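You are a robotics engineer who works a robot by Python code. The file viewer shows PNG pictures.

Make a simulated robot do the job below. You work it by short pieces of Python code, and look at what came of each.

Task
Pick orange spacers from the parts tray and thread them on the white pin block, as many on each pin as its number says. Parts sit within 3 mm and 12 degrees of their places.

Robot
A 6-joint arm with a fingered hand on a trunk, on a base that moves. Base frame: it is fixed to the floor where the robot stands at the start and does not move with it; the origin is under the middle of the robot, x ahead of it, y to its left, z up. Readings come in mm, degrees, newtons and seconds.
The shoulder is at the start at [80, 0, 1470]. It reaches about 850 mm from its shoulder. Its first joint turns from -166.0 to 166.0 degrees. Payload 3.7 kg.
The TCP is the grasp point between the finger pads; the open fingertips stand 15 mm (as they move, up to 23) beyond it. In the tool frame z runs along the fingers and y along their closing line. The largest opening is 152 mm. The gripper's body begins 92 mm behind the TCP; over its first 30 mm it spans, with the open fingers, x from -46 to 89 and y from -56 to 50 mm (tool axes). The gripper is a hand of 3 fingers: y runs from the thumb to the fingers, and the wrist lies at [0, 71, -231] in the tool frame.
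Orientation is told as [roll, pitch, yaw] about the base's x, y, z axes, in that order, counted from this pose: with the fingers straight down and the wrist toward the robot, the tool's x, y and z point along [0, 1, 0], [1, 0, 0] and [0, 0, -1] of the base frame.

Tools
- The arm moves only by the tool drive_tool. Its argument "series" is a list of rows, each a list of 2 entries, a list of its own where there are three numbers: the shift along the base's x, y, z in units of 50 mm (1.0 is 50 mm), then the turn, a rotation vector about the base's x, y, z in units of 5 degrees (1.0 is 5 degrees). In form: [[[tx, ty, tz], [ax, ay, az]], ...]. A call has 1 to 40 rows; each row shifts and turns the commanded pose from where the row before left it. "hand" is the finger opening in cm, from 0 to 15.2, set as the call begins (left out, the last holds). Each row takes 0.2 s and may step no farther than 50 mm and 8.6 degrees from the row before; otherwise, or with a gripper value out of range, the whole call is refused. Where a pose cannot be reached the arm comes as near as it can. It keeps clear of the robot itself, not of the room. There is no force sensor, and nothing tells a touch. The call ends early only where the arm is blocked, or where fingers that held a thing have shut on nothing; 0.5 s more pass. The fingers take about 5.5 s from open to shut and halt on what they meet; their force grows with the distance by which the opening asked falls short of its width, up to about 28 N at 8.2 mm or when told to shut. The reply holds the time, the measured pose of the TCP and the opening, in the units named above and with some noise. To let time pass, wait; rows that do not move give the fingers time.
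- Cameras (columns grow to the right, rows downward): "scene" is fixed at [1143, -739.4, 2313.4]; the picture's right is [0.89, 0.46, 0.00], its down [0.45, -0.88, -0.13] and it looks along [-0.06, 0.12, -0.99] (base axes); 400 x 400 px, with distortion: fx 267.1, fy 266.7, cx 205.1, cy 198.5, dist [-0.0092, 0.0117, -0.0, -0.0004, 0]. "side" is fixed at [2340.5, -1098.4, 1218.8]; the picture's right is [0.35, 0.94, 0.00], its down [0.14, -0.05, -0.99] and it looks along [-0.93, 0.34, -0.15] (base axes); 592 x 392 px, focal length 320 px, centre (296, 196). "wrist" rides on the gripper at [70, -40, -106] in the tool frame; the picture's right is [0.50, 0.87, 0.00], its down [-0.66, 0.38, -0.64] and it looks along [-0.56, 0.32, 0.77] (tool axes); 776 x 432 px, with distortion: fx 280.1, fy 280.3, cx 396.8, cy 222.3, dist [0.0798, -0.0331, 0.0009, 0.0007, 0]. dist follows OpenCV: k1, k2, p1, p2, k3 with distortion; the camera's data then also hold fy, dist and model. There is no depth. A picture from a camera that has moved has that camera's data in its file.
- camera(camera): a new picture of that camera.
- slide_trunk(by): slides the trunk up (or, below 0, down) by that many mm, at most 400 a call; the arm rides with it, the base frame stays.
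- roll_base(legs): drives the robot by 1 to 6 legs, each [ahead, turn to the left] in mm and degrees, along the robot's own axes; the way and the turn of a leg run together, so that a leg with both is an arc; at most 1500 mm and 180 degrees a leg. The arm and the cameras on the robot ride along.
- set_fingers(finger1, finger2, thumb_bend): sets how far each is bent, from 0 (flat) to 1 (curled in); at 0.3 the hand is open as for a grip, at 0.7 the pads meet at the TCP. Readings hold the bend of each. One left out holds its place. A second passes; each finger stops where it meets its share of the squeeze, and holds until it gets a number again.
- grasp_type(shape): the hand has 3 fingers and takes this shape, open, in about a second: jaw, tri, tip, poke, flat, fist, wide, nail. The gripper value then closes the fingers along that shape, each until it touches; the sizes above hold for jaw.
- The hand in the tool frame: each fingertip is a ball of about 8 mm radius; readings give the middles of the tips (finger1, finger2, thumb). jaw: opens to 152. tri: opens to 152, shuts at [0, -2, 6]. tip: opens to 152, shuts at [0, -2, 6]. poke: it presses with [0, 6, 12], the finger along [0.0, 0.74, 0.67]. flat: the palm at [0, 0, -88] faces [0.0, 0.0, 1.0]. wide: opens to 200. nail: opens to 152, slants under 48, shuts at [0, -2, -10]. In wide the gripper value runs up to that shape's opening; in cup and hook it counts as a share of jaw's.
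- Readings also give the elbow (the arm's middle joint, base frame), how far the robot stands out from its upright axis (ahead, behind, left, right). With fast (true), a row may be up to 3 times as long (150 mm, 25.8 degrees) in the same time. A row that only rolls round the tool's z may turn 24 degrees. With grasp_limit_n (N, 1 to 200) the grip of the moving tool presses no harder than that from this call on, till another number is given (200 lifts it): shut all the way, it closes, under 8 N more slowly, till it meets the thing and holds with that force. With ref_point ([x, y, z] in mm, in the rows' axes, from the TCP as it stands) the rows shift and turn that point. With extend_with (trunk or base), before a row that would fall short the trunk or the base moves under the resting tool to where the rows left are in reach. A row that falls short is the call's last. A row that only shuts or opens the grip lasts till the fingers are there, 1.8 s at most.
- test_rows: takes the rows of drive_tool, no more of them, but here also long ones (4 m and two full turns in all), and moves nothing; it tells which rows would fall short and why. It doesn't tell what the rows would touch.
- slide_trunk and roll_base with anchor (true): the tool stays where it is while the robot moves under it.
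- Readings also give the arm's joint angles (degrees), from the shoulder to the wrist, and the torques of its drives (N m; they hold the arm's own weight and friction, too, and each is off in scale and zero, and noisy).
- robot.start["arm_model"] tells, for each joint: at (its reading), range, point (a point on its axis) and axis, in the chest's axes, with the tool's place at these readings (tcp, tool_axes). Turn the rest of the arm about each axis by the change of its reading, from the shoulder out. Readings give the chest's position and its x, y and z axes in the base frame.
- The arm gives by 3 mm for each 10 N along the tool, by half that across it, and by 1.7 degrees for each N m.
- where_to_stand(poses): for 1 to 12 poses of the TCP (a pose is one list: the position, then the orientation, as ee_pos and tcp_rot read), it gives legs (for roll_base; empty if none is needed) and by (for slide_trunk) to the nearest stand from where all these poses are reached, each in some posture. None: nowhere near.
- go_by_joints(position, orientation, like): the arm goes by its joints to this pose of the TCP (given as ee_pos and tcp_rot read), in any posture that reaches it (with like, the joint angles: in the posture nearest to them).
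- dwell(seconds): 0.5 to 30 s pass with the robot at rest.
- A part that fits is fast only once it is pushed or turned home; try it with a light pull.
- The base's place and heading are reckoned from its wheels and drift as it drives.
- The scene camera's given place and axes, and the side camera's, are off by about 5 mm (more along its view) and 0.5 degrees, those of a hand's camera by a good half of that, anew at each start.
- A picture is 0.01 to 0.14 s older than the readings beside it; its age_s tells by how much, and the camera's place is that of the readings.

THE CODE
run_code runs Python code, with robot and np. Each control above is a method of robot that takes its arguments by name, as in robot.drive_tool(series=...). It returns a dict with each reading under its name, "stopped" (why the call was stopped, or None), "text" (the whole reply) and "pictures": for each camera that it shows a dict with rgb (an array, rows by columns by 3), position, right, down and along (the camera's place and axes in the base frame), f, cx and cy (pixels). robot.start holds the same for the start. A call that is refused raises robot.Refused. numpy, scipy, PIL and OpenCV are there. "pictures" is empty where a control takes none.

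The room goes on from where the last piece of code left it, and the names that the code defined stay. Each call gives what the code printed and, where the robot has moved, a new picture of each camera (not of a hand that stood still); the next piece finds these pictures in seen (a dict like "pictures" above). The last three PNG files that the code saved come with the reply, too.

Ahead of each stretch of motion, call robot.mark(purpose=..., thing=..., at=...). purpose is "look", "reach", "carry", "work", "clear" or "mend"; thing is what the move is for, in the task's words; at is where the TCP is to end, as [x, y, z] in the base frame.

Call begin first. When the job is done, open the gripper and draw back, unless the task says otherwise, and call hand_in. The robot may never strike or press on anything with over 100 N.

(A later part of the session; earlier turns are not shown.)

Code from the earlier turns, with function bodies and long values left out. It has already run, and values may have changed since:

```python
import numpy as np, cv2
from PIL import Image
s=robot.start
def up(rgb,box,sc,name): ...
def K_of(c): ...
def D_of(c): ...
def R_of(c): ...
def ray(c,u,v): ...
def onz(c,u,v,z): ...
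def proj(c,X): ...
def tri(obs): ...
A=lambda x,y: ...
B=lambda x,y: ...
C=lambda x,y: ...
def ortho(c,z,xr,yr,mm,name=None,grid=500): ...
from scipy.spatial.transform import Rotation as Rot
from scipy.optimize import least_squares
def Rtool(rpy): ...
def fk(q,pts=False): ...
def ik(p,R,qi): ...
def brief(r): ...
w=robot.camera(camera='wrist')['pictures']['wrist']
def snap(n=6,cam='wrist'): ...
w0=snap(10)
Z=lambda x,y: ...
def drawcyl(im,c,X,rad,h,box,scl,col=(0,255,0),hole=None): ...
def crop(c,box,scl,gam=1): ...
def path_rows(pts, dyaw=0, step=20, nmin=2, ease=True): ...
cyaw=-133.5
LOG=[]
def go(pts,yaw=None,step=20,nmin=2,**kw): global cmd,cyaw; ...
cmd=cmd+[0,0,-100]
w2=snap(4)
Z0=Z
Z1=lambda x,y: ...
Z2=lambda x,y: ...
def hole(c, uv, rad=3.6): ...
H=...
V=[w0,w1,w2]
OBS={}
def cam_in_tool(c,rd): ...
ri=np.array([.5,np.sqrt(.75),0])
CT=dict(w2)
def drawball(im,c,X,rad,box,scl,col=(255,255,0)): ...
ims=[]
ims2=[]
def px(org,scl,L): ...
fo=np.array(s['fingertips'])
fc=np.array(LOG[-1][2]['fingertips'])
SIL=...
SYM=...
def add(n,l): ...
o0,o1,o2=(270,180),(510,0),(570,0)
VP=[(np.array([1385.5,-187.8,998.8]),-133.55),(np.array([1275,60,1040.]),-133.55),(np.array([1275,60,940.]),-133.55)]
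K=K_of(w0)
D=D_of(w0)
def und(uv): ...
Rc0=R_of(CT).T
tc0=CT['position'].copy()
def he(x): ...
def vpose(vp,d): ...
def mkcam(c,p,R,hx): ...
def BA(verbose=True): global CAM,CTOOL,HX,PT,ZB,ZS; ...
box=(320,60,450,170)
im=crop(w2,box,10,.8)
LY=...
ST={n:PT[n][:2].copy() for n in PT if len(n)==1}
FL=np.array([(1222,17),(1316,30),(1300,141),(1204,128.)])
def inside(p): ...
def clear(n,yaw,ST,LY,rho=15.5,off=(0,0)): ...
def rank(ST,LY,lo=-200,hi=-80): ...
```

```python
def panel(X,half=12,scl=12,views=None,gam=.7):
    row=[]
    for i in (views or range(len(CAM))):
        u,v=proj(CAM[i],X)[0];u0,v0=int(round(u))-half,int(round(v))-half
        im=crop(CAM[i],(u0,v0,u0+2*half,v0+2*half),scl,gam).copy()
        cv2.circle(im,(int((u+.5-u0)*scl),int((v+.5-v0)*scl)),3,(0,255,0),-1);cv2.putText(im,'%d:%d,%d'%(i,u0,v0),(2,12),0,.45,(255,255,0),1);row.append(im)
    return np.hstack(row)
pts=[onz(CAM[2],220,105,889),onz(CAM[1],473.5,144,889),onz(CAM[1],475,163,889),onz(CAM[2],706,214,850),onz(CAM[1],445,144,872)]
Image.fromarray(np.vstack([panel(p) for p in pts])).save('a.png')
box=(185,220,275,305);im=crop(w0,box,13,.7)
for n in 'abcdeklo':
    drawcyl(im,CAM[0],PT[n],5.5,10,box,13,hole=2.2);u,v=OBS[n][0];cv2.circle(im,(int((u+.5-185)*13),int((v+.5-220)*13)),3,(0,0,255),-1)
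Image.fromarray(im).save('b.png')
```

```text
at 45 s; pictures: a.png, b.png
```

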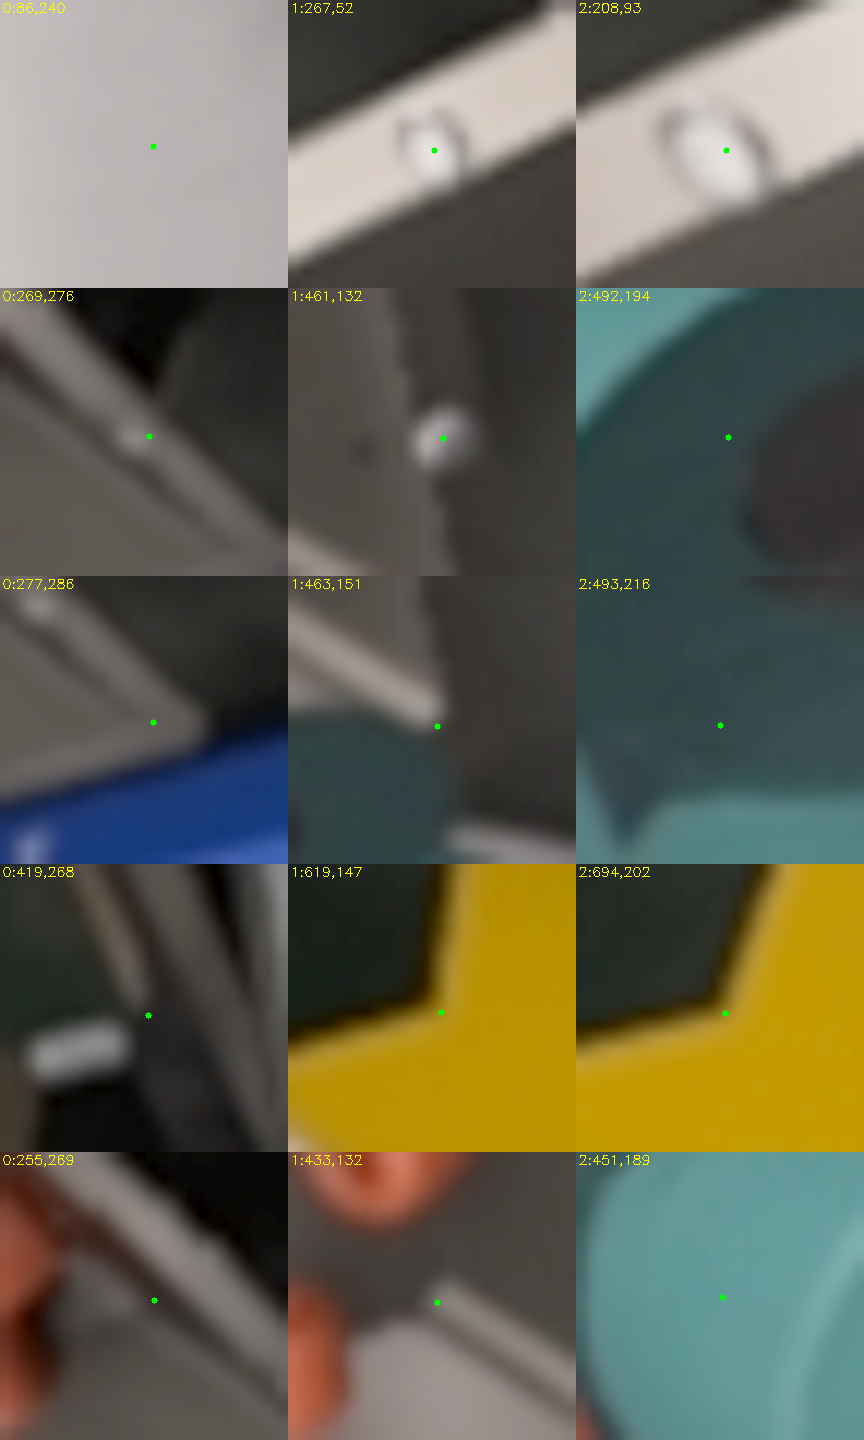

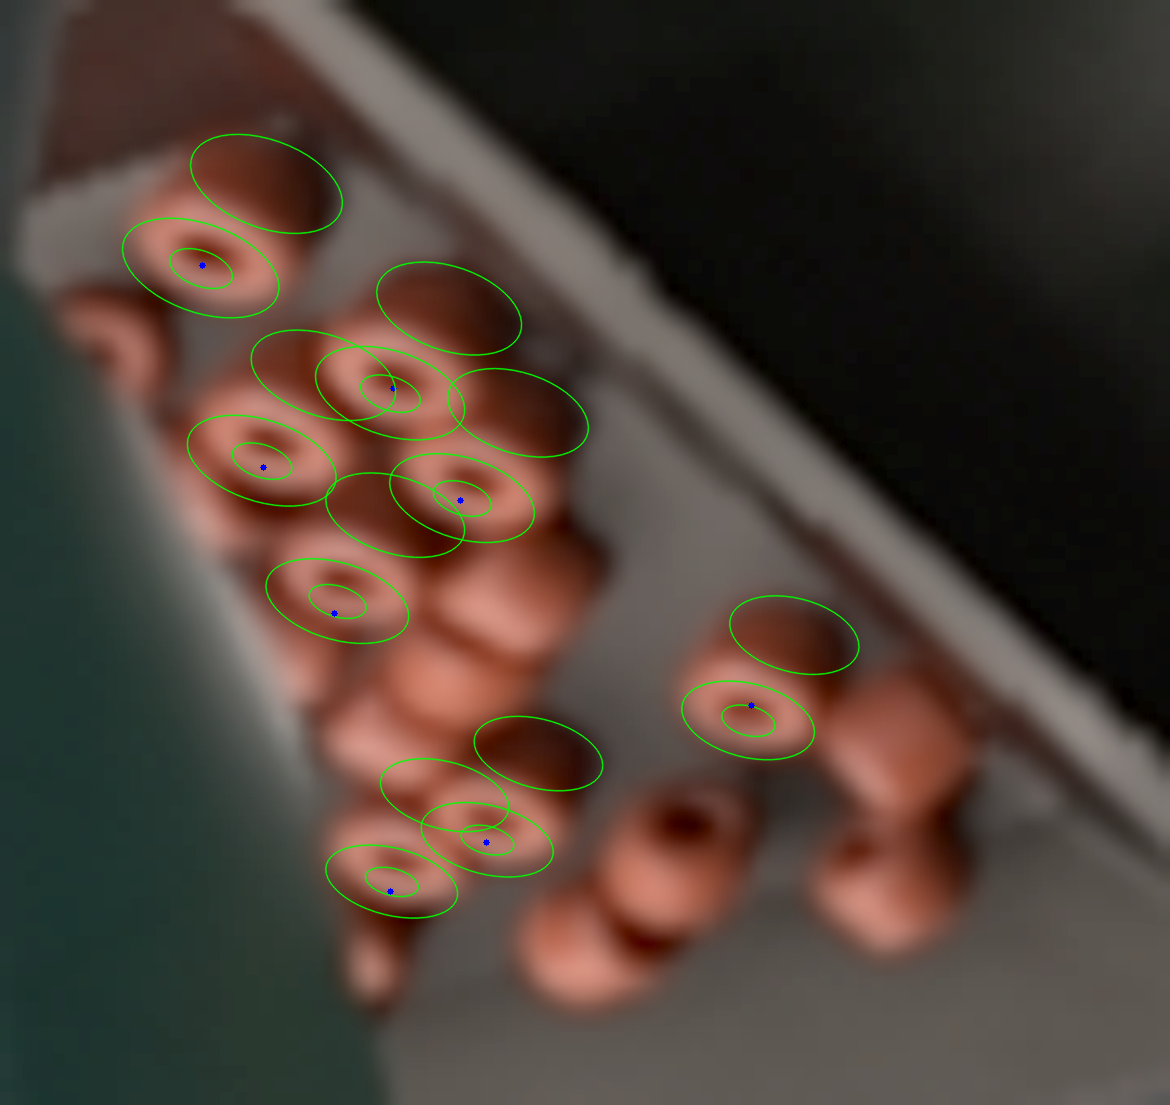

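```python
from scipy import ndimage as ndi
def hole(c,uv,rad=5):
    g=c['f32'][...,0];u,v=uv;k=8
    xs=np.arange(-8,8+1e-6,1/k);X,Y=np.meshgrid(xs,xs)
    G=cv2.remap(g,(X+u).astype(np.float32),(Y+v).astype(np.float32),cv2.INTER_CUBIC);R2=X*X+Y*Y
    j=np.unravel_index(np.argmin(np.where(R2<=(rad*.4)**2,G,1e3)),G.shape);lo=G[j];hi=np.percentile(G[R2<=(rad*1.2)**2],80)
    for fr in(.55,.45,.35,.25):
        L,_=ndi.label(G<lo+fr*(hi-lo));m=L==L[j]
        if R2[m].max()<(rad+2)**2: return u+X[m].mean(),v+Y[m].mean()
    return None
for n,l in H.items():
    OBS[n]={i:hole(V[i],[Z0,Z1,Z2][i](*p),[3.2,4,5.5][i]) for i,p in enumerate(l) if p}
    OBS[n]={i:q for i,q in OBS[n].items() if q}
add('rivet',{1:((267,52),12,(434-288,146)),2:((208,93),12,(717-576,152))})
add('rivet2',{0:((269,276),12,(137,437-288)),1:((461,132),12,(445-288,437-288))})
add('tabc',{1:((619,147),12,(435-288,1003-864)),2:((694,202),12,(721-576,1011-864))})
OBS['flc']={1:Z1(103,447),2:Z2(164,541)}
BA()
for n in PT: print(n,PT[n])
for b in [(441,296),(601,510),(731,681)]: print(onz(CAM[0],*Z0(*b),ZB))
ortho(CAM[1],ZS-4,(1170,1360),(-10,190),.17,'a.png',grid=20);
ortho(CAM[1],ZS-10,(1170,1360),(-10,190),.17,'b.png',grid=20);
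```

```text
he [  4.39  -0.71   0.31  -0.06   0.12   0.1    8.49 884.19 872.47] 
sd [0.44 0.54 0.55 0.15 0.16 0.07 0.24 1.05 0.93] 
views
 [[ 0.21 -0.01 -0.1  -0.02  0.   -0.03]
 [-0.02 -0.15 -0.21  0.01 -0.01 -0.02]
 [-0.18  0.16  0.32 -0.01  0.    0.01]] 
rms px 0.13150781315241586 []
a [1310.4    35.89  884.19]
b [1294.28   30.91  884.14]
c [1282.03   32.6   884.14]
d [1290.22   45.32  884.17]
e [1273.53   50.34  884.25]
f [1295.32   67.53  884.19]
g [1296.51   81.96  884.18]
h [1296.75  103.57  884.19]
i [1298.99  118.44  884.18]
j [1275.24  133.56  884.17]
k [1238.14   70.49  884.13]
l [1241.27   58.65  884.23]
m [1226.04   86.76  884.18]
n [1249.75   94.84  884.19]
o [1249.67   27.63  884.28]
p [1216.22  126.69  884.19]
Bfl [1274.15  -62.14  872.44]
Bnl [1283.05 -121.06  872.27]
Bone [1299.97 -102.38  872.71]
screw [1238.12  -86.94  850.97]
tip1 [1303.36  -84.91  887.37]
rivet [1325.36  138.04  890.82]
rivet2 [1222.2    -8.04  890.92]
tabc [1142.01 -180.97  851.79]
flc [1297.82  143.03  869.56]
[1392.06  -73.41  872.47]
[1347.53  -79.19  872.47]
[1303.14  -85.54  872.47]
at 45 s; pictures: a.png, b.png
```

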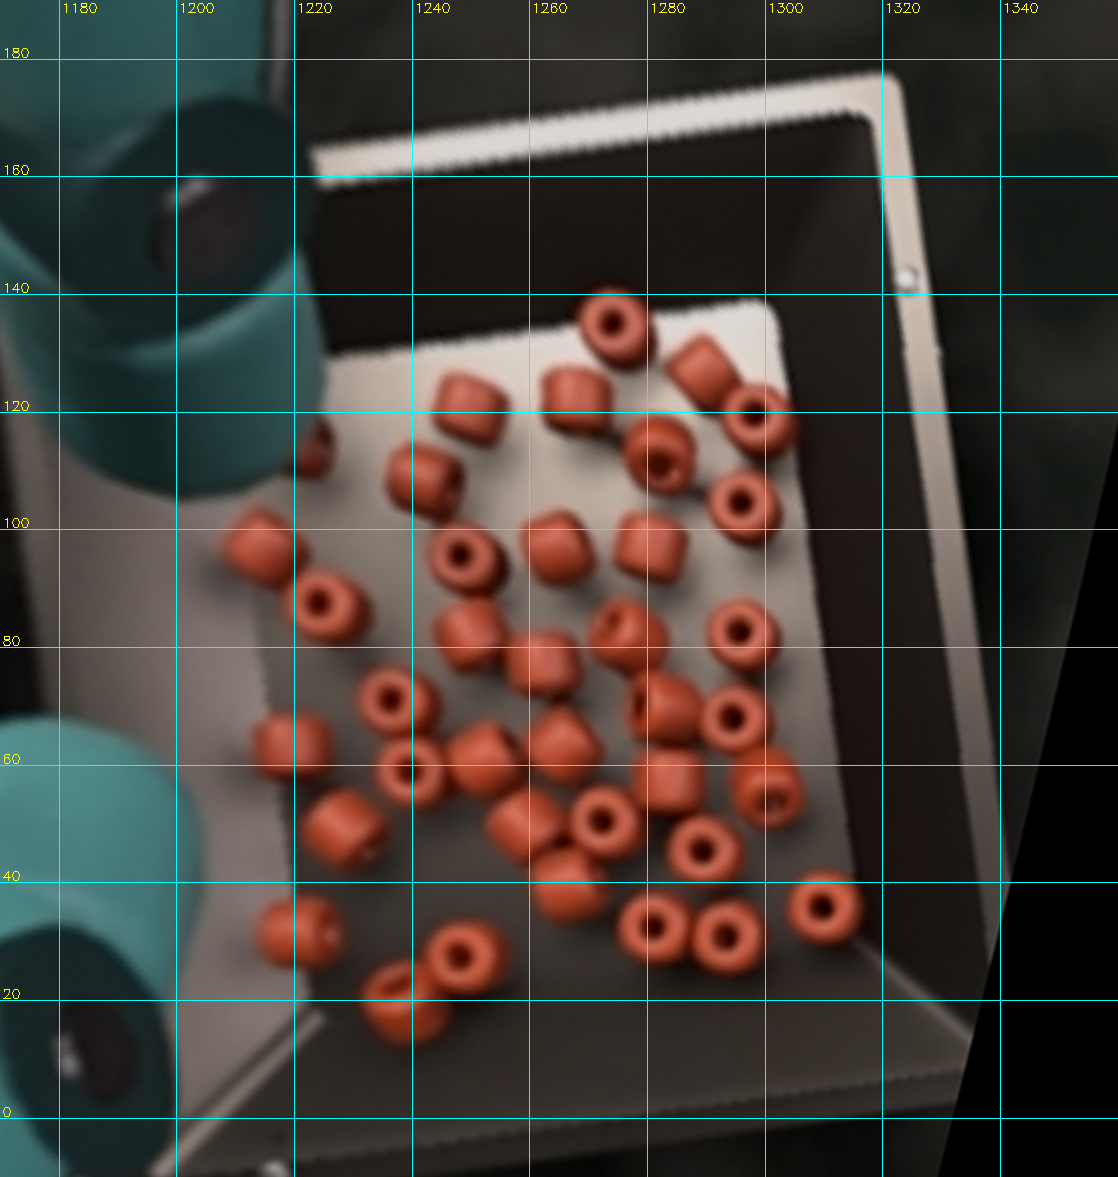

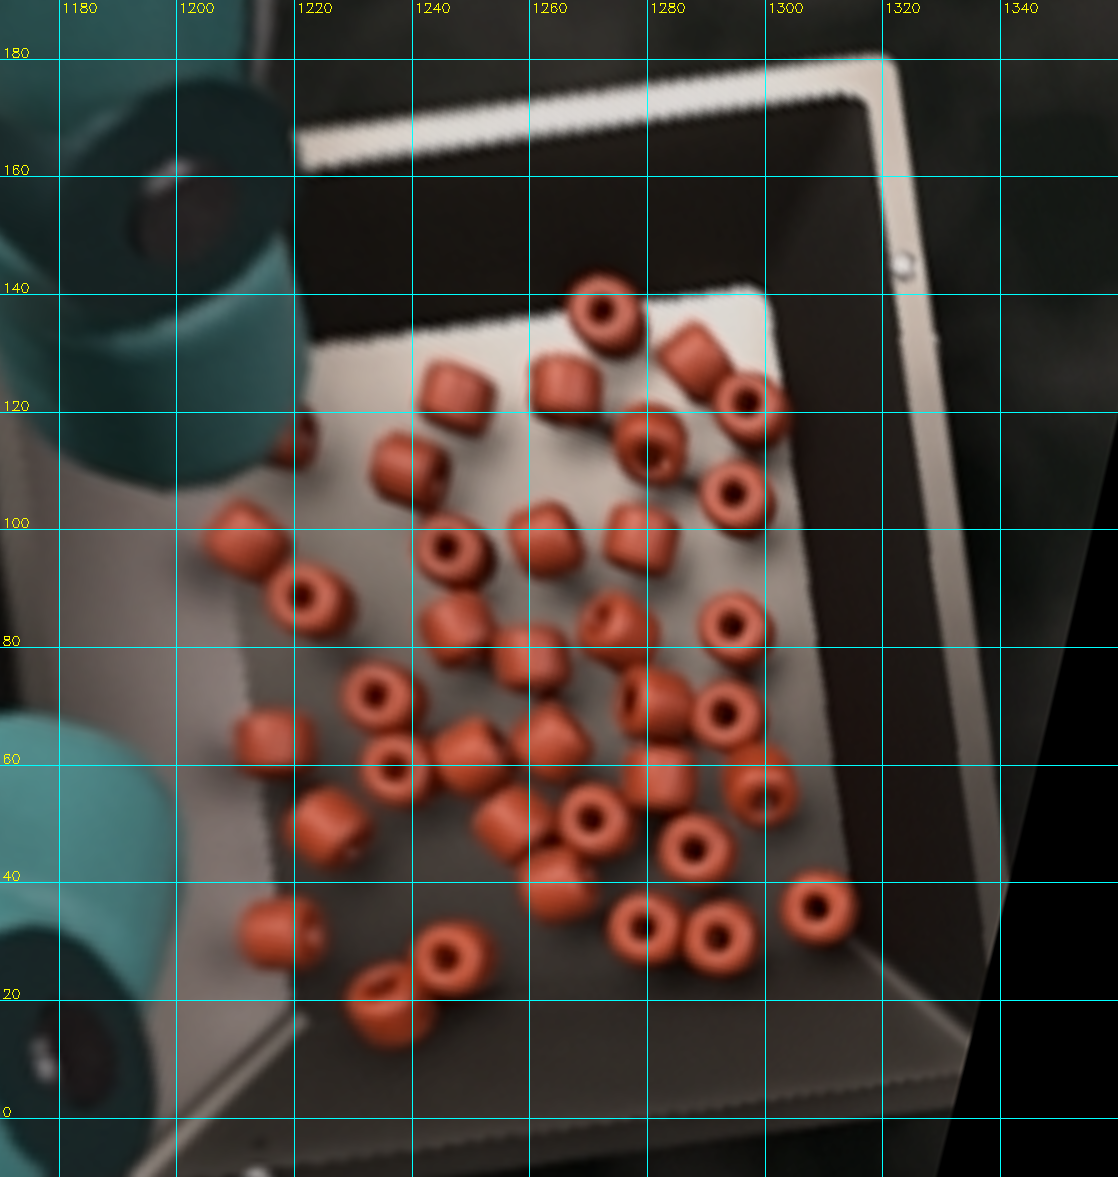

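```python
ST={n:PT[n][:2].copy() for n in PT if len(n)==1}
FL=np.array([(1219.5,17),(1315,30),(1300,142),(1204.5,129.)])
WN=[];
for i in range(4):
    e=FL[(i+1)%4]-FL[i];e=e/np.linalg.norm(e);WN.append([-e[1],e[0]])
WN=np.array(WN);WD=(WN*FL).sum(1)
def ins(p): return (p@WN.T-WD).min(-1)
def balls(c,yaw,rho):
    a=np.radians(np.asarray(yaw)[...,None]+np.array([60,-60,180]))
    return np.asarray(c)[...,None,:]+np.asarray(rho)[...,None,None]*np.stack([np.cos(a),np.sin(a)],-1)
def landings(n,ST,LY,rhos=(15.5,17,18.5,20,22),yaws=np.arange(-200,-80,4.),offm=8):
    O=np.vstack([ST[n]]+[LY]+[v for k,v in ST.items() if k!=n]);O=O[np.linalg.norm(O-ST[n],axis=1)<50]
    g=np.array(np.meshgrid(np.arange(-offm,offm+.1,1.),np.arange(-offm,offm+.1,1.),yaws,rhos)).reshape(4,-1).T
    g=g[np.hypot(g[:,0],g[:,1])<=offm]
    Bc=balls(ST[n]+g[:,:2],g[:,2],g[:,3]);d=np.linalg.norm(Bc[:,:,None]-O,axis=-1)-14.3
    return g,d[:,:,0].min(1),d[:,:,1:].min((1,2)),np.maximum(0,(2.3-ins(Bc)).max(1))*.56,O
for n in ST:
    g,dt,do,wl,O=landings(n,ST,LY)
    out=[]
    for wmax in(1,3.5):
        ok=(dt>0)&(wl<wmax)
        if ok.any():
            j=np.argmax(np.where(ok,do,-99));out.append((g[j].tolist(),round(do[j],1),round(wl[j],1)))
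    print(n,*['%s ov %.1f wall %.1f'%o for o in out],sep=' | ')
```

```text
a
b | [-1.0, 6.0, -84.0, 17.0] ov -8.2 wall 0.8 | [1.0, 4.0, -200.0, 20.0] ov -5.7 wall 3.0
c | [0.0, 8.0, -188.0, 20.0] ov -5.5 wall 0.7 | [0.0, 8.0, -188.0, 20.0] ov -5.5 wall 0.7
d | [-4.0, 0.0, -180.0, 22.0] ov -5.0 wall 0.4 | [-2.0, -2.0, -172.0, 22.0] ov -5.0 wall 2.6
e | [6.0, -5.0, -196.0, 22.0] ov -5.1 wall 0.0 | [6.0, -5.0, -196.0, 22.0] ov -5.1 wall 0.0
f | [0.0, -7.0, -128.0, 20.0] ov -4.6 wall 0.6 | [-1.0, -1.0, -132.0, 22.0] ov -4.1 wall 1.9
g | [-5.0, -6.0, -88.0, 20.0] ov -5.2 wall 0.8 | [-1.0, 7.0, -124.0, 22.0] ov -5.0 wall 3.0
h | [-5.0, 5.0, -112.0, 22.0] ov -4.1 wall 0.5 | [-3.0, 7.0, -108.0, 22.0] ov -2.4 wall 2.4
i | [-7.0, -3.0, -112.0, 20.0] ov -5.8 wall 0.5 | [-7.0, -3.0, -100.0, 22.0] ov -2.5 wall 3.2
j | [0.0, -8.0, -148.0, 20.0] ov -5.0 wall 0.6 | [-5.0, -6.0, -144.0, 22.0] ov -2.5 wall 2.0
k | [5.0, 1.0, -136.0, 22.0] ov -4.2 wall 0.0 | [5.0, 1.0, -136.0, 22.0] ov -4.2 wall 0.0
l | [-7.0, 2.0, -152.0, 22.0] ov -3.9 wall 0.0 | [-7.0, 2.0, -152.0, 22.0] ov -3.9 wall 0.0
m | [-6.0, 5.0, -172.0, 18.5] ov -2.9 wall 0.7 | [-6.0, 5.0, -168.0, 18.5] ov -2.8 wall 1.3
n | [-2.0, -2.0, -136.0, 22.0] ov -3.7 wall 0.0 | [-2.0, -2.0, -136.0, 22.0] ov -3.7 wall 0.0
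o | [-1.0, 6.0, -92.0, 18.5] ov -5.6 wall 0.9 | [-6.0, 0.0, -200.0, 20.0] ov -2.9 wall 3.2
p | [5.0, -6.0, -128.0, 20.0] ov 0.4 wall 3.4
at 45 s; pictures: none, as the robot has not moved
```

```python
def sim(O,c0,y0,r0,c1,y1,noise=0,rng=None,trace=False):
    Bn=len(c0);X=np.repeat(O[None],Bn,0).astype(np.float32)
    if noise: X+=rng.normal(0,noise*.5,X.shape)+rng.normal(0,noise,(Bn,1,2))
    X0=X.copy();n=X.shape[1];eye=np.eye(n,dtype=np.float32)*99;trap=np.full(Bn,90.);tr=[]
    steps=[(0,e) for e in np.linspace(8,14.3,7)]+[(t,14.3) for t in np.linspace(0,1,17)[1:]]
    for t,Re in steps:
        F=balls(c0+(c1-c0)*t,y0+(y1-y0)*t,r0+(14.3-r0)*t).astype(np.float32)
        for it in range(3):
            d=X[:,:,None]-X[:,None];L=np.linalg.norm(d,axis=-1)+eye
            X+=(d/L[...,None]*np.maximum(0,11.7-L)[...,None]*.5).sum(2)
            d=X[:,:,None]-F[:,None];Lf=np.linalg.norm(d,axis=-1)
            X+=(d/Lf[...,None]*np.maximum(0,Re-Lf)[...,None]).sum(2)
        if t>0:
            dT=X[:,1:]-X[:,:1];LT=np.linalg.norm(dT,axis=-1);cs=-(d[:,1:]/Lf[:,1:,:,None]*(dT/LT[...,None])[:,:,None]).sum(-1)
            ang=np.where((Lf[:,1:]<Re+.05)&(LT[...,None]<12.0),np.degrees(np.arccos(np.clip(cs,-1,1)))/2,90);trap=np.minimum(trap,ang.min((1,2)))
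    disp=np.linalg.norm(X-X0,axis=-1)
    return np.linalg.norm(X[:,0]-c1,axis=1),trap,disp,X
def endc(c,y):
    c=c.copy()
    for _ in range(6):
        d=(balls(c,y,np.full(len(c),14.3))@WN.T-WD).min(1);c+=np.maximum(0,1.5-d)@WN
    return c
def plan(n,ST,LY,yaws=np.arange(-200,-80,4.),keep=250,show=2):
    g,dt,do,wl,O=landings(n,ST,LY,yaws=yaws);O=O[np.linalg.norm(O-ST[n],axis=1)<44]
    pre=np.maximum(0,-do-1.5)+.6*wl+.12*(g[:,3]-15.5)+.08*np.hypot(g[:,0],g[:,1])+np.where(dt>0.4,0,99)+np.where(wl<4,0,99)
    j=np.argsort(pre)[:keep];j=j[pre[j]<50]
    if not len(j): return []
    g=g[j];c0=ST[n]+g[:,:2];c1=endc(c0,g[:,2])
    e,trap,disp,X=sim(O,c0,g[:,2],g[:,3],c1,g[:,2])
    cost=pre[j]+np.maximum(0,30-trap)*.2+.02*disp.sum(1)+np.where(e<.8,0,20)
    return [dict(n=n,cost=round(cost[k],2),c0=c0[k],yaw=g[k,2],rho=g[k,3],move=c1[k]-c0[k],ov=round(do[j][k],1),wall=round(wl[j][k],1),trap=round(trap[k]),dT=round(float(disp[k,0]),1),dS=round(float(disp[k].sum()))) for k in np.argsort(cost)[:show]]
import time;t0=time.time()
PL=sorted(sum([plan(n,ST,LY,show=1) for n in ST],[]),key=lambda p:p['cost'])
for p in PL: print(' '.join('%s=%s'%kv for kv in p.items()))
print(time.time()-t0)
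def showplans(c,PL,name):
    base=ortho(c,ZS-4,(1190,1330),(0,160),.3,grid=0);ims=[]
    for p in PL:
        im=base.copy()
        for b in balls(p['c0'],p['yaw'],p['rho']): cv2.circle(im,(int((b[0]-1190)/.3),int((160-b[1])/.3)),int(8.3/.3),(0,255,255),1,cv2.LINE_AA)
        t=ST[p['n']];cv2.putText(im,p['n'],(int((t[0]-1190)/.3)-6,int((160-t[1])/.3)+6),0,.8,(255,255,0),2);ims.append(im)
    while len(ims)<6: ims.append(base*0)
    Image.fromarray(np.vstack([np.hstack(ims[:3]),np.hstack(ims[3:6])])).save(name)
showplans(CAM[1],PL[:6],'a.png')
```

```text
n=m cost=3.32 c0=[1226.04   87.76] yaw=-88.0 rho=15.5 move=[0. 0.] ov=-4.2 wall=0.3 trap=90 dT=1.0 dS=18
n=n cost=4.26 c0=[1252.75   93.84] yaw=-88.0 rho=17.0 move=[0. 0.] ov=-4.6 wall=0.0 trap=90 dT=3.1 dS=35
n=l cost=4.43 c0=[1242.27   60.65] yaw=-152.0 rho=17.0 move=[0. 0.] ov=-4.8 wall=0.0 trap=39 dT=2.2 dS=40
n=k cost=5.4 c0=[1240.14   72.49] yaw=-192.0 rho=18.5 move=[0. 0.] ov=-5.4 wall=0.0 trap=48 dT=2.8 dS=48
n=o cost=5.67 c0=[1246.67   30.63] yaw=-96.0 rho=20.0 move=[-0.21  1.53] ov=-3.6 wall=3.5 trap=35 dT=5.4 dS=26
n=j cost=5.72 c0=[1273.24  128.56] yaw=-152.0 rho=18.5 move=[ 0.13 -0.92] ov=-4.4 wall=2.5 trap=30 dT=6.0 dS=27
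n=d cost=6.08 c0=[1289.22   45.32] yaw=-96.0 rho=15.5 move=[0. 0.] ov=-6.4 wall=0.0 trap=90 dT=1.0 dS=57
n=f cost=6.08 c0=[1293.32   64.53] yaw=-128.0 rho=18.5 move=[0. 0.] ov=-6.0 wall=0.0 trap=37 dT=3.6 dS=46
n=p cost=6.31 c0=[1215.22  123.69] yaw=-152.0 rho=17.0 move=[ 3.1  -3.56] ov=-4.8 wall=3.6 trap=37 dT=6.8 dS=22
n=e cost=6.72 c0=[1273.53   48.34] yaw=-96.0 rho=18.5 move=[0. 0.] ov=-6.3 wall=0.0 trap=43 dT=2.0 dS=68
n=g cost=6.85 c0=[1297.51   80.96] yaw=-108.0 rho=15.5 move=[0. 0.] ov=-7.4 wall=0.3 trap=90 dT=1.4 dS=32
n=i cost=7.08 c0=[1294.99  120.44] yaw=-116.0 rho=18.5 move=[-1.57 -0.21] ov=-5.6 wall=2.6 trap=36 dT=5.7 dS=34
n=h cost=7.29 c0=[1295.75  104.57] yaw=-120.0 rho=22.0 move=[-1.04 -0.14] ov=-5.0 wall=3.7 trap=32 dT=2.0 dS=37
n=c cost=7.9 c0=[1284.03   31.6 ] yaw=-84.0 rho=17.0 move=[-0.44  3.23] ov=-6.1 wall=3.1 trap=34 dT=2.7 dS=53
n=b cost=9.04 c0=[1295.28   33.91] yaw=-88.0 rho=17.0 move=[-0.45  3.29] ov=-7.1 wall=3.2 trap=33 dT=6.2 dS=52
5.584850549697876
at 45 s; pictures: a.png
```

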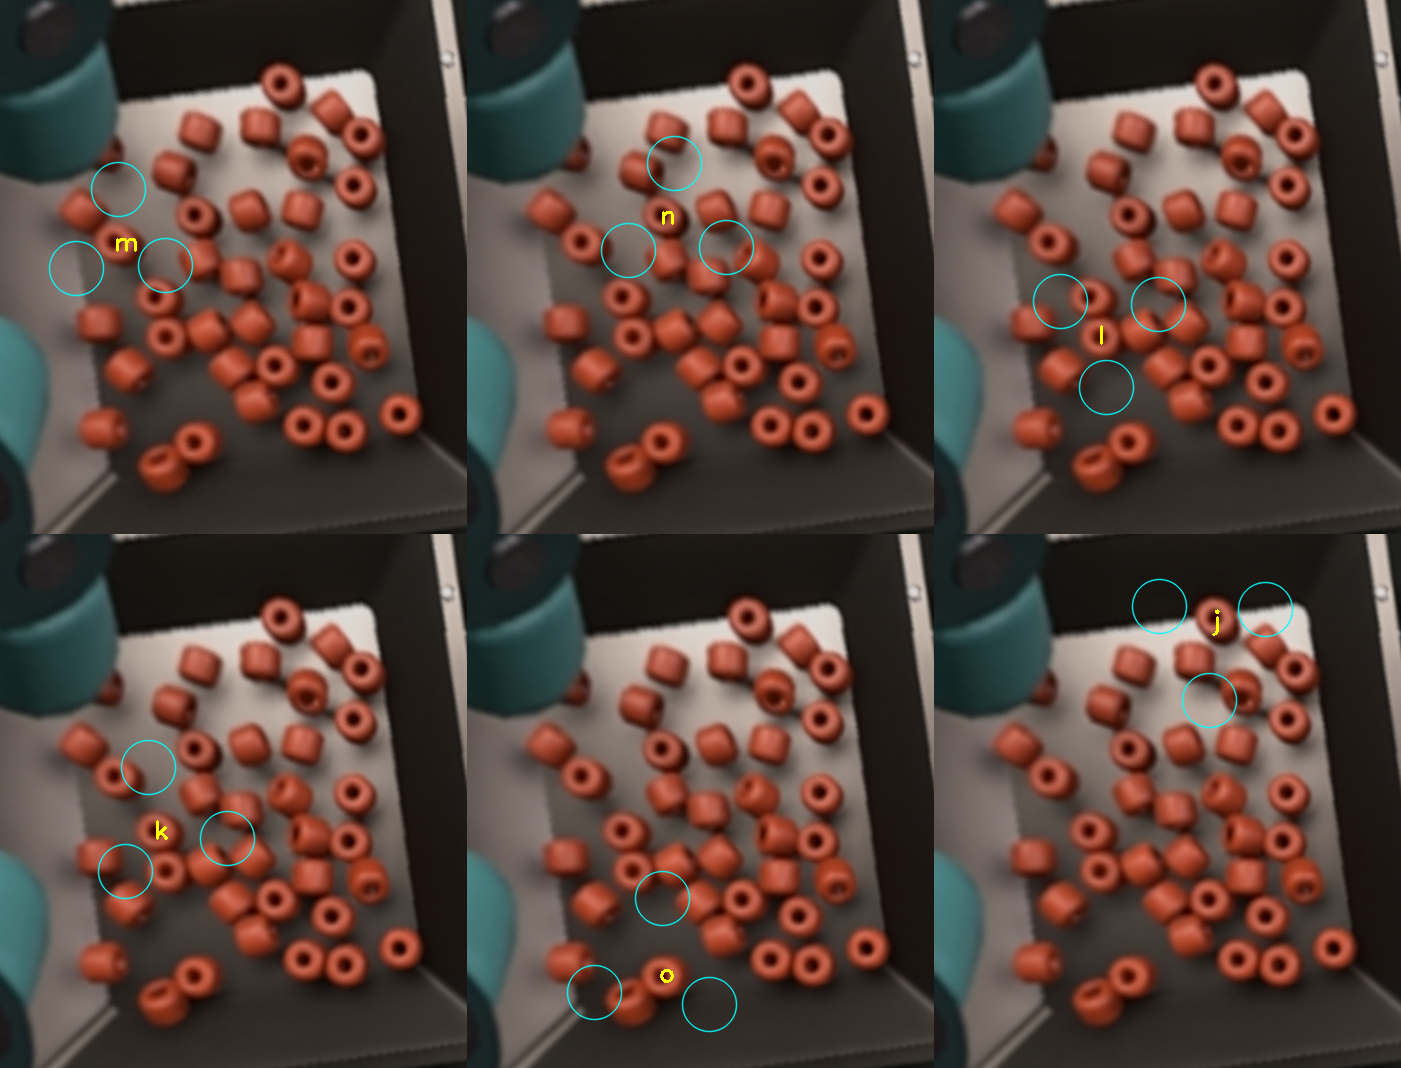

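```python
def chk(p,yaw,cz=1370):
    Rb=Rot.from_euler('z',106.6,degrees=True).as_matrix()
    return ik(Rb.T@(np.array(p)-[1482,-502.4,cz]),Rb.T@Rtool([0,0,yaw]),[-14,20,0,90,-30,-90,-((yaw-110)%360)])
print(chk([1226,88,888],-88),chk([1303,-85,915],-110),chk([1392,-73,935],-110),chk([1392,-73,935],-135))
robot.mark(purpose='reach',thing='orange spacer in the parts tray',at=[1226,88,888.5])
r=go([[1240,80,925],[1225.5,88,906]],yaw=-88,hand=1.6,step=10)
def view(n=3):
    c=snap(n);V.append(c);VP.append((cmd.copy(),cyaw-.05));CAM.append(mkcam(c,*vpose(VP[-1],np.zeros(6)),HX));return len(V)-1
i=view();c=CAM[i]
box=(230,60,560,300);im=crop(c,box,4.5,.8)
for n in ST: drawcyl(im,c,PT[n],2.2,0,box,4.5)
Image.fromarray(im).save('a.png')
```

```text
(array([ -10.91,   37.5 ,    0.  ,   59.71,  -18.37,  -61.35, -150.87]), np.float64(3.1144416090418146e-13)) (array([ -16.72,    8.85,    0.  ,  112.79,  -31.11,  -94.3 , -136.79]), np.float64(1.4435076181966968e-12)) (array([  -1.09,    6.16,    0.  ,  121.26,  -23.18,  -93.53, -150.89]), np.float64(1.6813195217882138e-13)) (array([  -4.54,    9.8 ,    0.  ,  116.32,  -37.27, -103.98, -130.42]), np.float64(2.5708524059267533e-13))
cmd [1225.5   88.   906. ] -88.0 {'stopped': None, 'clock': 47.0, 'ee_pos': [1227.2, 88.7, 904.7], 'tcp_rot': [-0.1, 0.2, -88.4], 'grip_width': 16.2, 'fingertips': [[13.9, 7.9, 5.1], [-14.2, 8.0, 6.5], [0.0, -15.6, 5.7]], 'joint angles': [-11.1, 37.5, 0.0, 63.1, -18.0, -64.3, -151.7], 'joint torques': [0.46, 13.48, -0.51, 4.42, -0.14, 0.51, -0.12], 'chest position': [1482.2, -502.5, 1370.9]}
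at 47 s; pictures: scene, wrist, side, a.png
```

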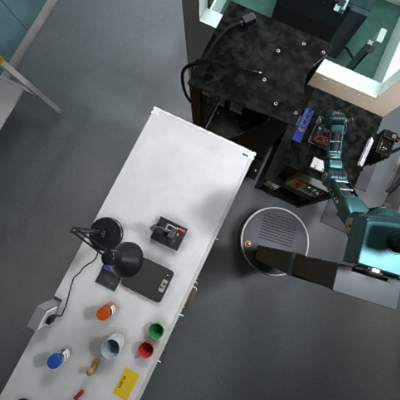

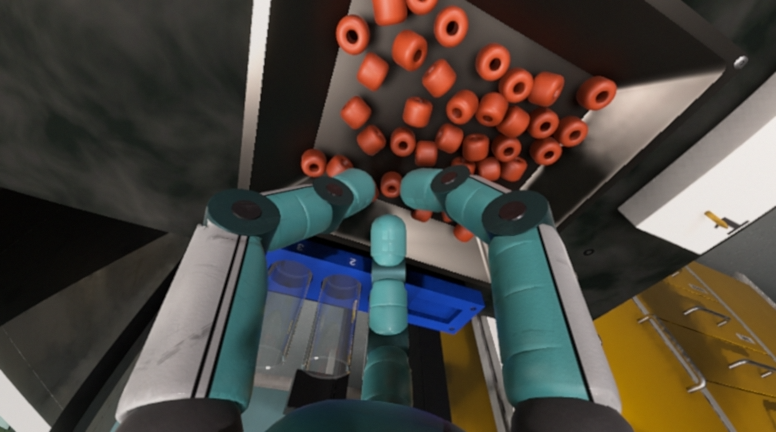

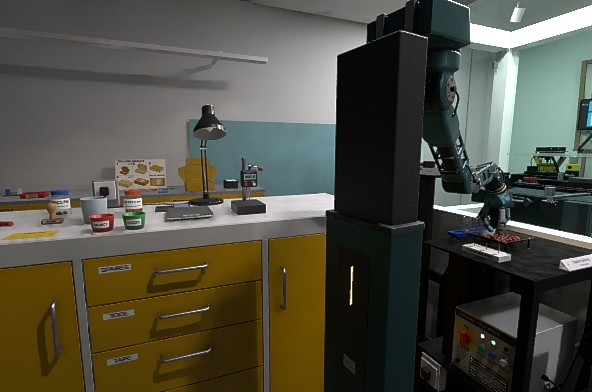

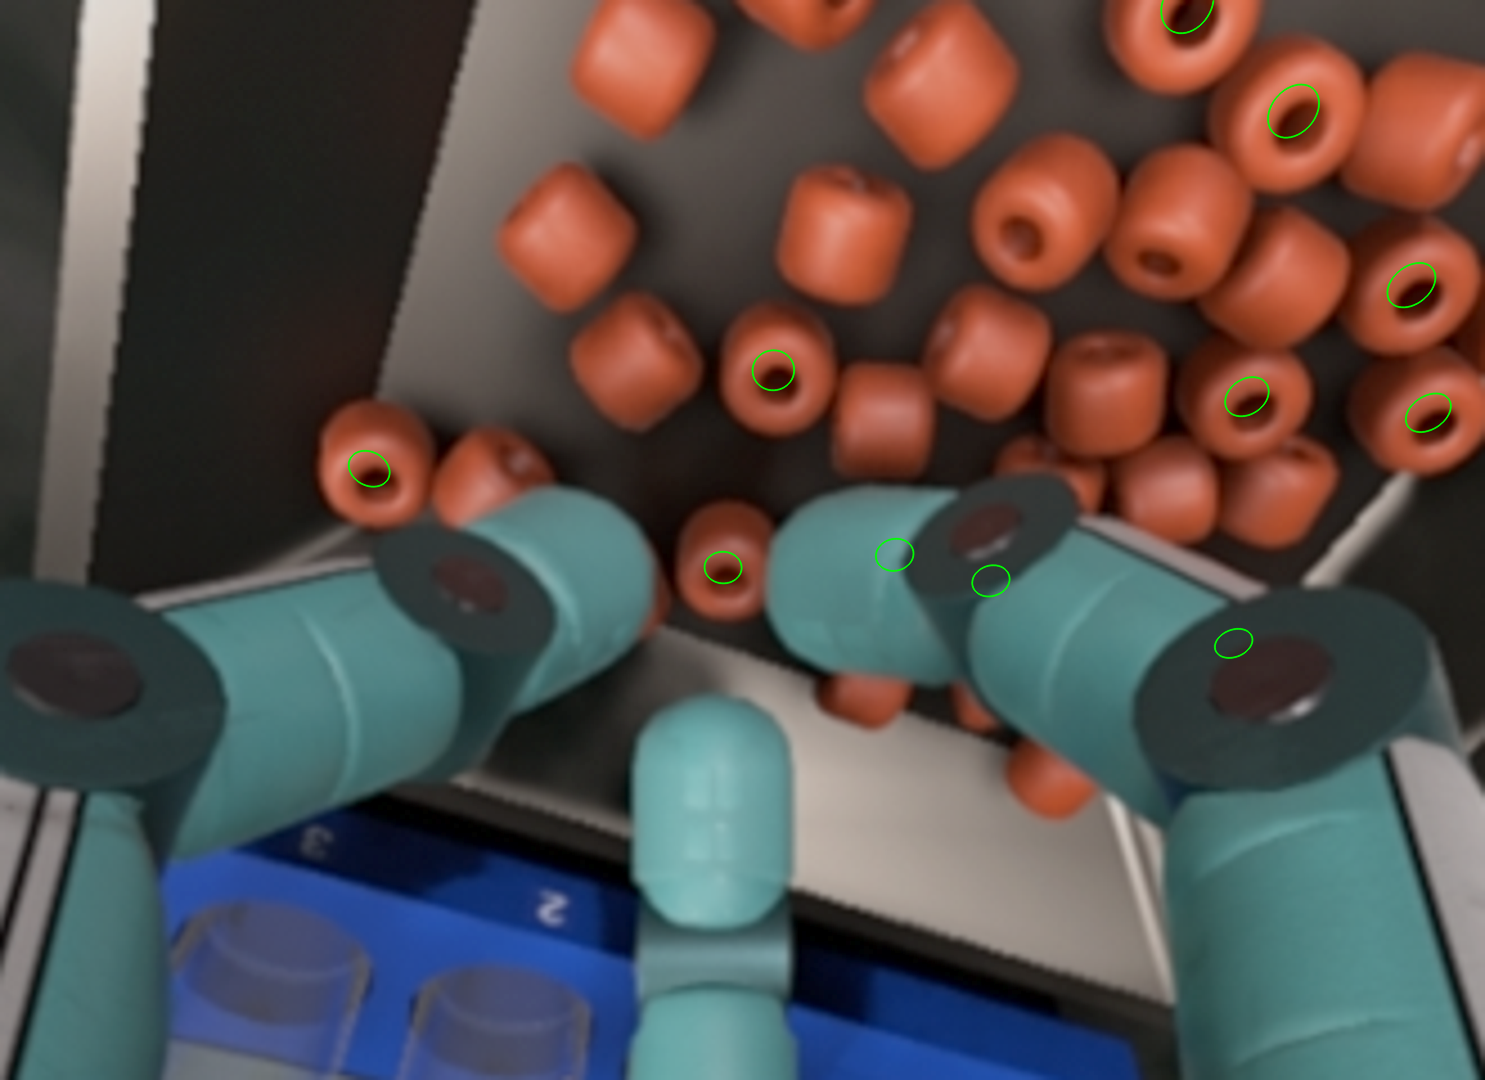

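```python
TH=np.linspace(0,2*np.pi,32,endpoint=False);UC=np.c_[np.cos(TH),np.sin(TH),0*TH]
def samp(c,X,ch=0):
    sh=X.shape[:-1];uv=proj(c,X.reshape(-1,3)) if X.size<3000 else fproj(c,X.reshape(-1,3))
    g=c['f32'][...,ch] if isinstance(ch,int) else ch
    return ndi.map_coordinates(g,[uv[:,1],uv[:,0]],order=1,mode='nearest').reshape(sh)
def fproj(c,Q):
    Yc=(Q-c['position'])@R_of(c).T;x=Yc[:,0]/Yc[:,2];y=Yc[:,1]/Yc[:,2];r2=x*x+y*y;k1,k2,p1,p2,k3=D_of(c);rad=1+k1*r2+k2*r2*r2
    return np.c_[K[0,0]*(x*rad+2*p1*x*y+p2*(r2+2*x*x))+K[0,2],K[1,1]*(y*rad+p1*(r2+2*y*y)+2*p2*x*y)+K[1,2]]
def ringscore(c,G):
    d=samp(c,G[:,None]+2.75*UC)-samp(c,G[:,None]+1.75*UC);return (np.sign(d)*np.sqrt(np.abs(d))).mean(1)
def ring(c,X,rng=2.,st=.1):
    g=np.arange(-rng,rng+.01,st);G=np.array(np.meshgrid(g,g,[0.])).reshape(3,-1).T+X
    sc_=ringscore(c,G);m=sc_>sc_.max()*.97 if sc_.max()>0 else sc_==sc_.max();return G[m].mean(0),sc_.max()
vis={1:'abcdefghijklmno',2:'abcdefghijkmp',3:'abcdefghjmnp'}
for i,ns in vis.items():
    for n in ns:
        X,q=ring(CAM[i],PT[n])
        if i==3: print(n,X-PT[n],round(q,1))
        if q>3: OBS[n][i]=tuple(proj(CAM[i],X)[0])
OBS['screw'][3]=(588.5,252.3)
BA()
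for n in PT: print(n,PT[n])
# far floor edge
for z in(870,872,874,876):
    out=[]
    for i,xs in((1,[1285,1290,1294,1255,1245]),(2,[1287,1290,1294]),(3,[1255,1245])):
        ys=np.arange(128,150,.1)
        for x in xs:
            pr=samp(CAM[i],np.c_[np.full_like(ys,x),ys,np.full_like(ys,z)],1);gr=-np.gradient(pr);y0=142+(x-1300)*.136
            gr=np.where(abs(ys-y0)<4,gr,0);gr=np.maximum(0,gr-gr.max()*.3);out.append((gr*ys).sum()/gr.sum()-y0)
    print(z,np.array(out))
ortho(CAM[3],ZS-4,(1170,1360),(-10,190),.17,'a.png',grid=20);
```

```text
a [-0.43 -1.91  0.  ] 9.3
b [-0.45 -1.96  0.  ] 8.4
c [-0.7  -1.93 -0.  ] 9.0
d [-0.59 -1.86 -0.  ] 9.6
e [-0.83 -1.91 -0.  ] 8.3
f [-0.56 -1.61  0.  ] 9.5
g [-0.62 -1.39  0.  ] 11.2
h [-0.67 -1.17  0.  ] 11.7
j [-0.91 -0.93  0.  ] 11.8
m [-1.36 -1.51 -0.  ] 6.2
n [-1.05 -1.46 -0.  ] 8.6
p [-1.38 -1.56 -0.  ] 8.0
he [  4.24  -0.72   0.22  -0.05   0.19   0.1    8.5  885.01 873.41] 
sd [0.36 0.48 0.54 0.12 0.12 0.07 0.24 0.84 0.81] 
views
 [[ 0.05  0.17  0.16  0.02  0.03 -0.03]
 [-0.13 -0.34 -0.03 -0.02  0.01  0.01]
 [-0.34 -0.13  0.66 -0.06  0.03  0.06]
 [ 0.44  0.3  -0.92  0.08 -0.04 -0.05]] 
rms px 0.13144128367779573 []
a [1310.29   35.48  885.03]
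b [1294.31   30.5   884.98]
c [1282.02   32.18  884.92]
d [1290.22   44.84  884.98]
e [1273.57   49.82  885.09]
f [1295.3    67.03  885.03]
g [1296.44   81.45  884.93]
h [1296.63  103.    884.91]
i [1298.89  117.77  885.  ]
j [1275.16  132.88  884.92]
k [1238.26   69.94  884.96]
l [1241.38   58.14  885.04]
m [1226.23   86.18  885.04]
n [1249.86   94.16  885.02]
o [1249.79   27.19  885.1 ]
p [1216.58  125.57  885.17]
Bfl [1274.32  -62.41  873.36]
Bnl [1283.27 -121.27  873.23]
Bone [1300.15 -102.58  873.64]
screw [1238.37  -87.21  852.22]
tip1 [1303.5   -85.14  888.19]
rivet [1325.19  137.44  891.44]
rivet2 [1222.41   -8.46  891.78]
tabc [1142.74 -181.09  853.2 ]
flc [1297.69  142.36  870.22]
870 [ 0.97  1.12  1.27  1.    0.99  1.95  1.94  2.   -1.03 -1.01]
872 [ 0.05  0.3   0.36  0.01  0.03  0.56  0.51  0.75 -1.08 -1.2 ]
874 [-0.92 -0.64 -0.53 -0.87 -0.89 -0.64 -0.72 -0.65 -1.32 -1.33]
876 [-1.8  -1.6  -1.5  -1.59 -1.5  -1.85 -1.86 -2.11 -1.39 -1.63]
at 47 s; pictures: a.png
```

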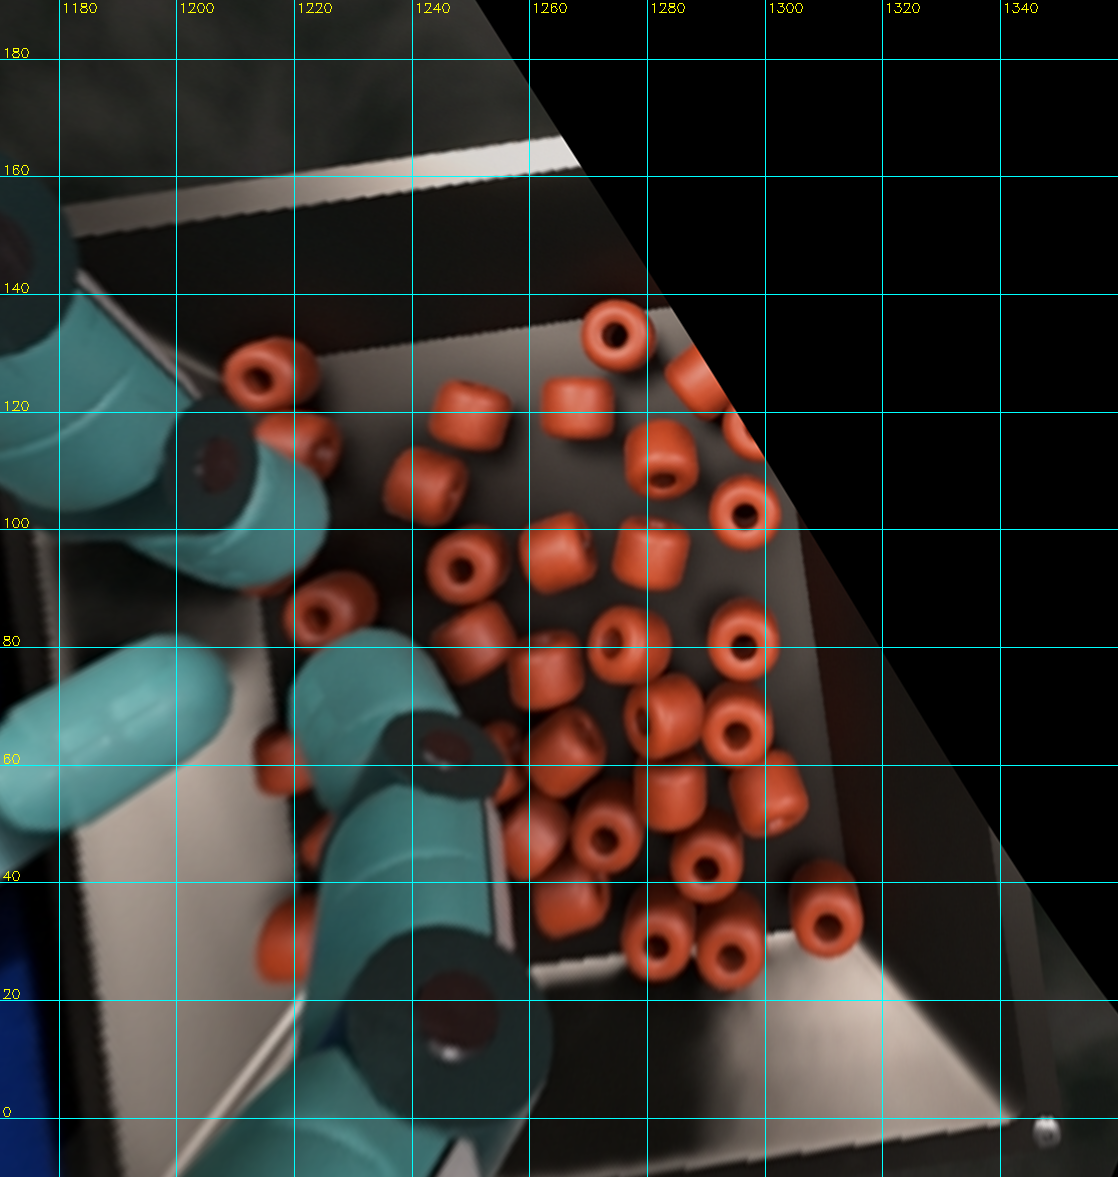

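```python
r=go([[1224.9,87.5,900],[1224.9,87.5,891]],yaw=-85,step=2)
i=view();c=CAM[i]
box=(230,60,560,300);im=crop(c,box,4.5,.8)
for n in ST: drawcyl(im,c,PT[n],2.2,0,box,4.5)
Image.fromarray(im).save('a.png')
```

```text
cmd [1224.9   87.5  891. ] -85.0 {'stopped': None, 'clock': 48.9, 'ee_pos': [1224.0, 87.8, 890.8], 'tcp_rot': [0.0, 0.1, -85.4], 'grip_width': 16.0, 'fingertips': [[13.9, 7.9, 5.1], [-12.5, 7.8, 6.5], [0.0, -15.6, 5.7]], 'joint angles': [-11.0, 37.5, 0.0, 60.3, -16.6, -61.0, -153.9], 'joint torques': [-0.19, 13.6, -0.12, 4.05, 0.06, 0.67, 0.03], 'chest position': [1482.6, -502.8, 1370.9]}
at 49 s; pictures: scene, wrist, side, a.png
```

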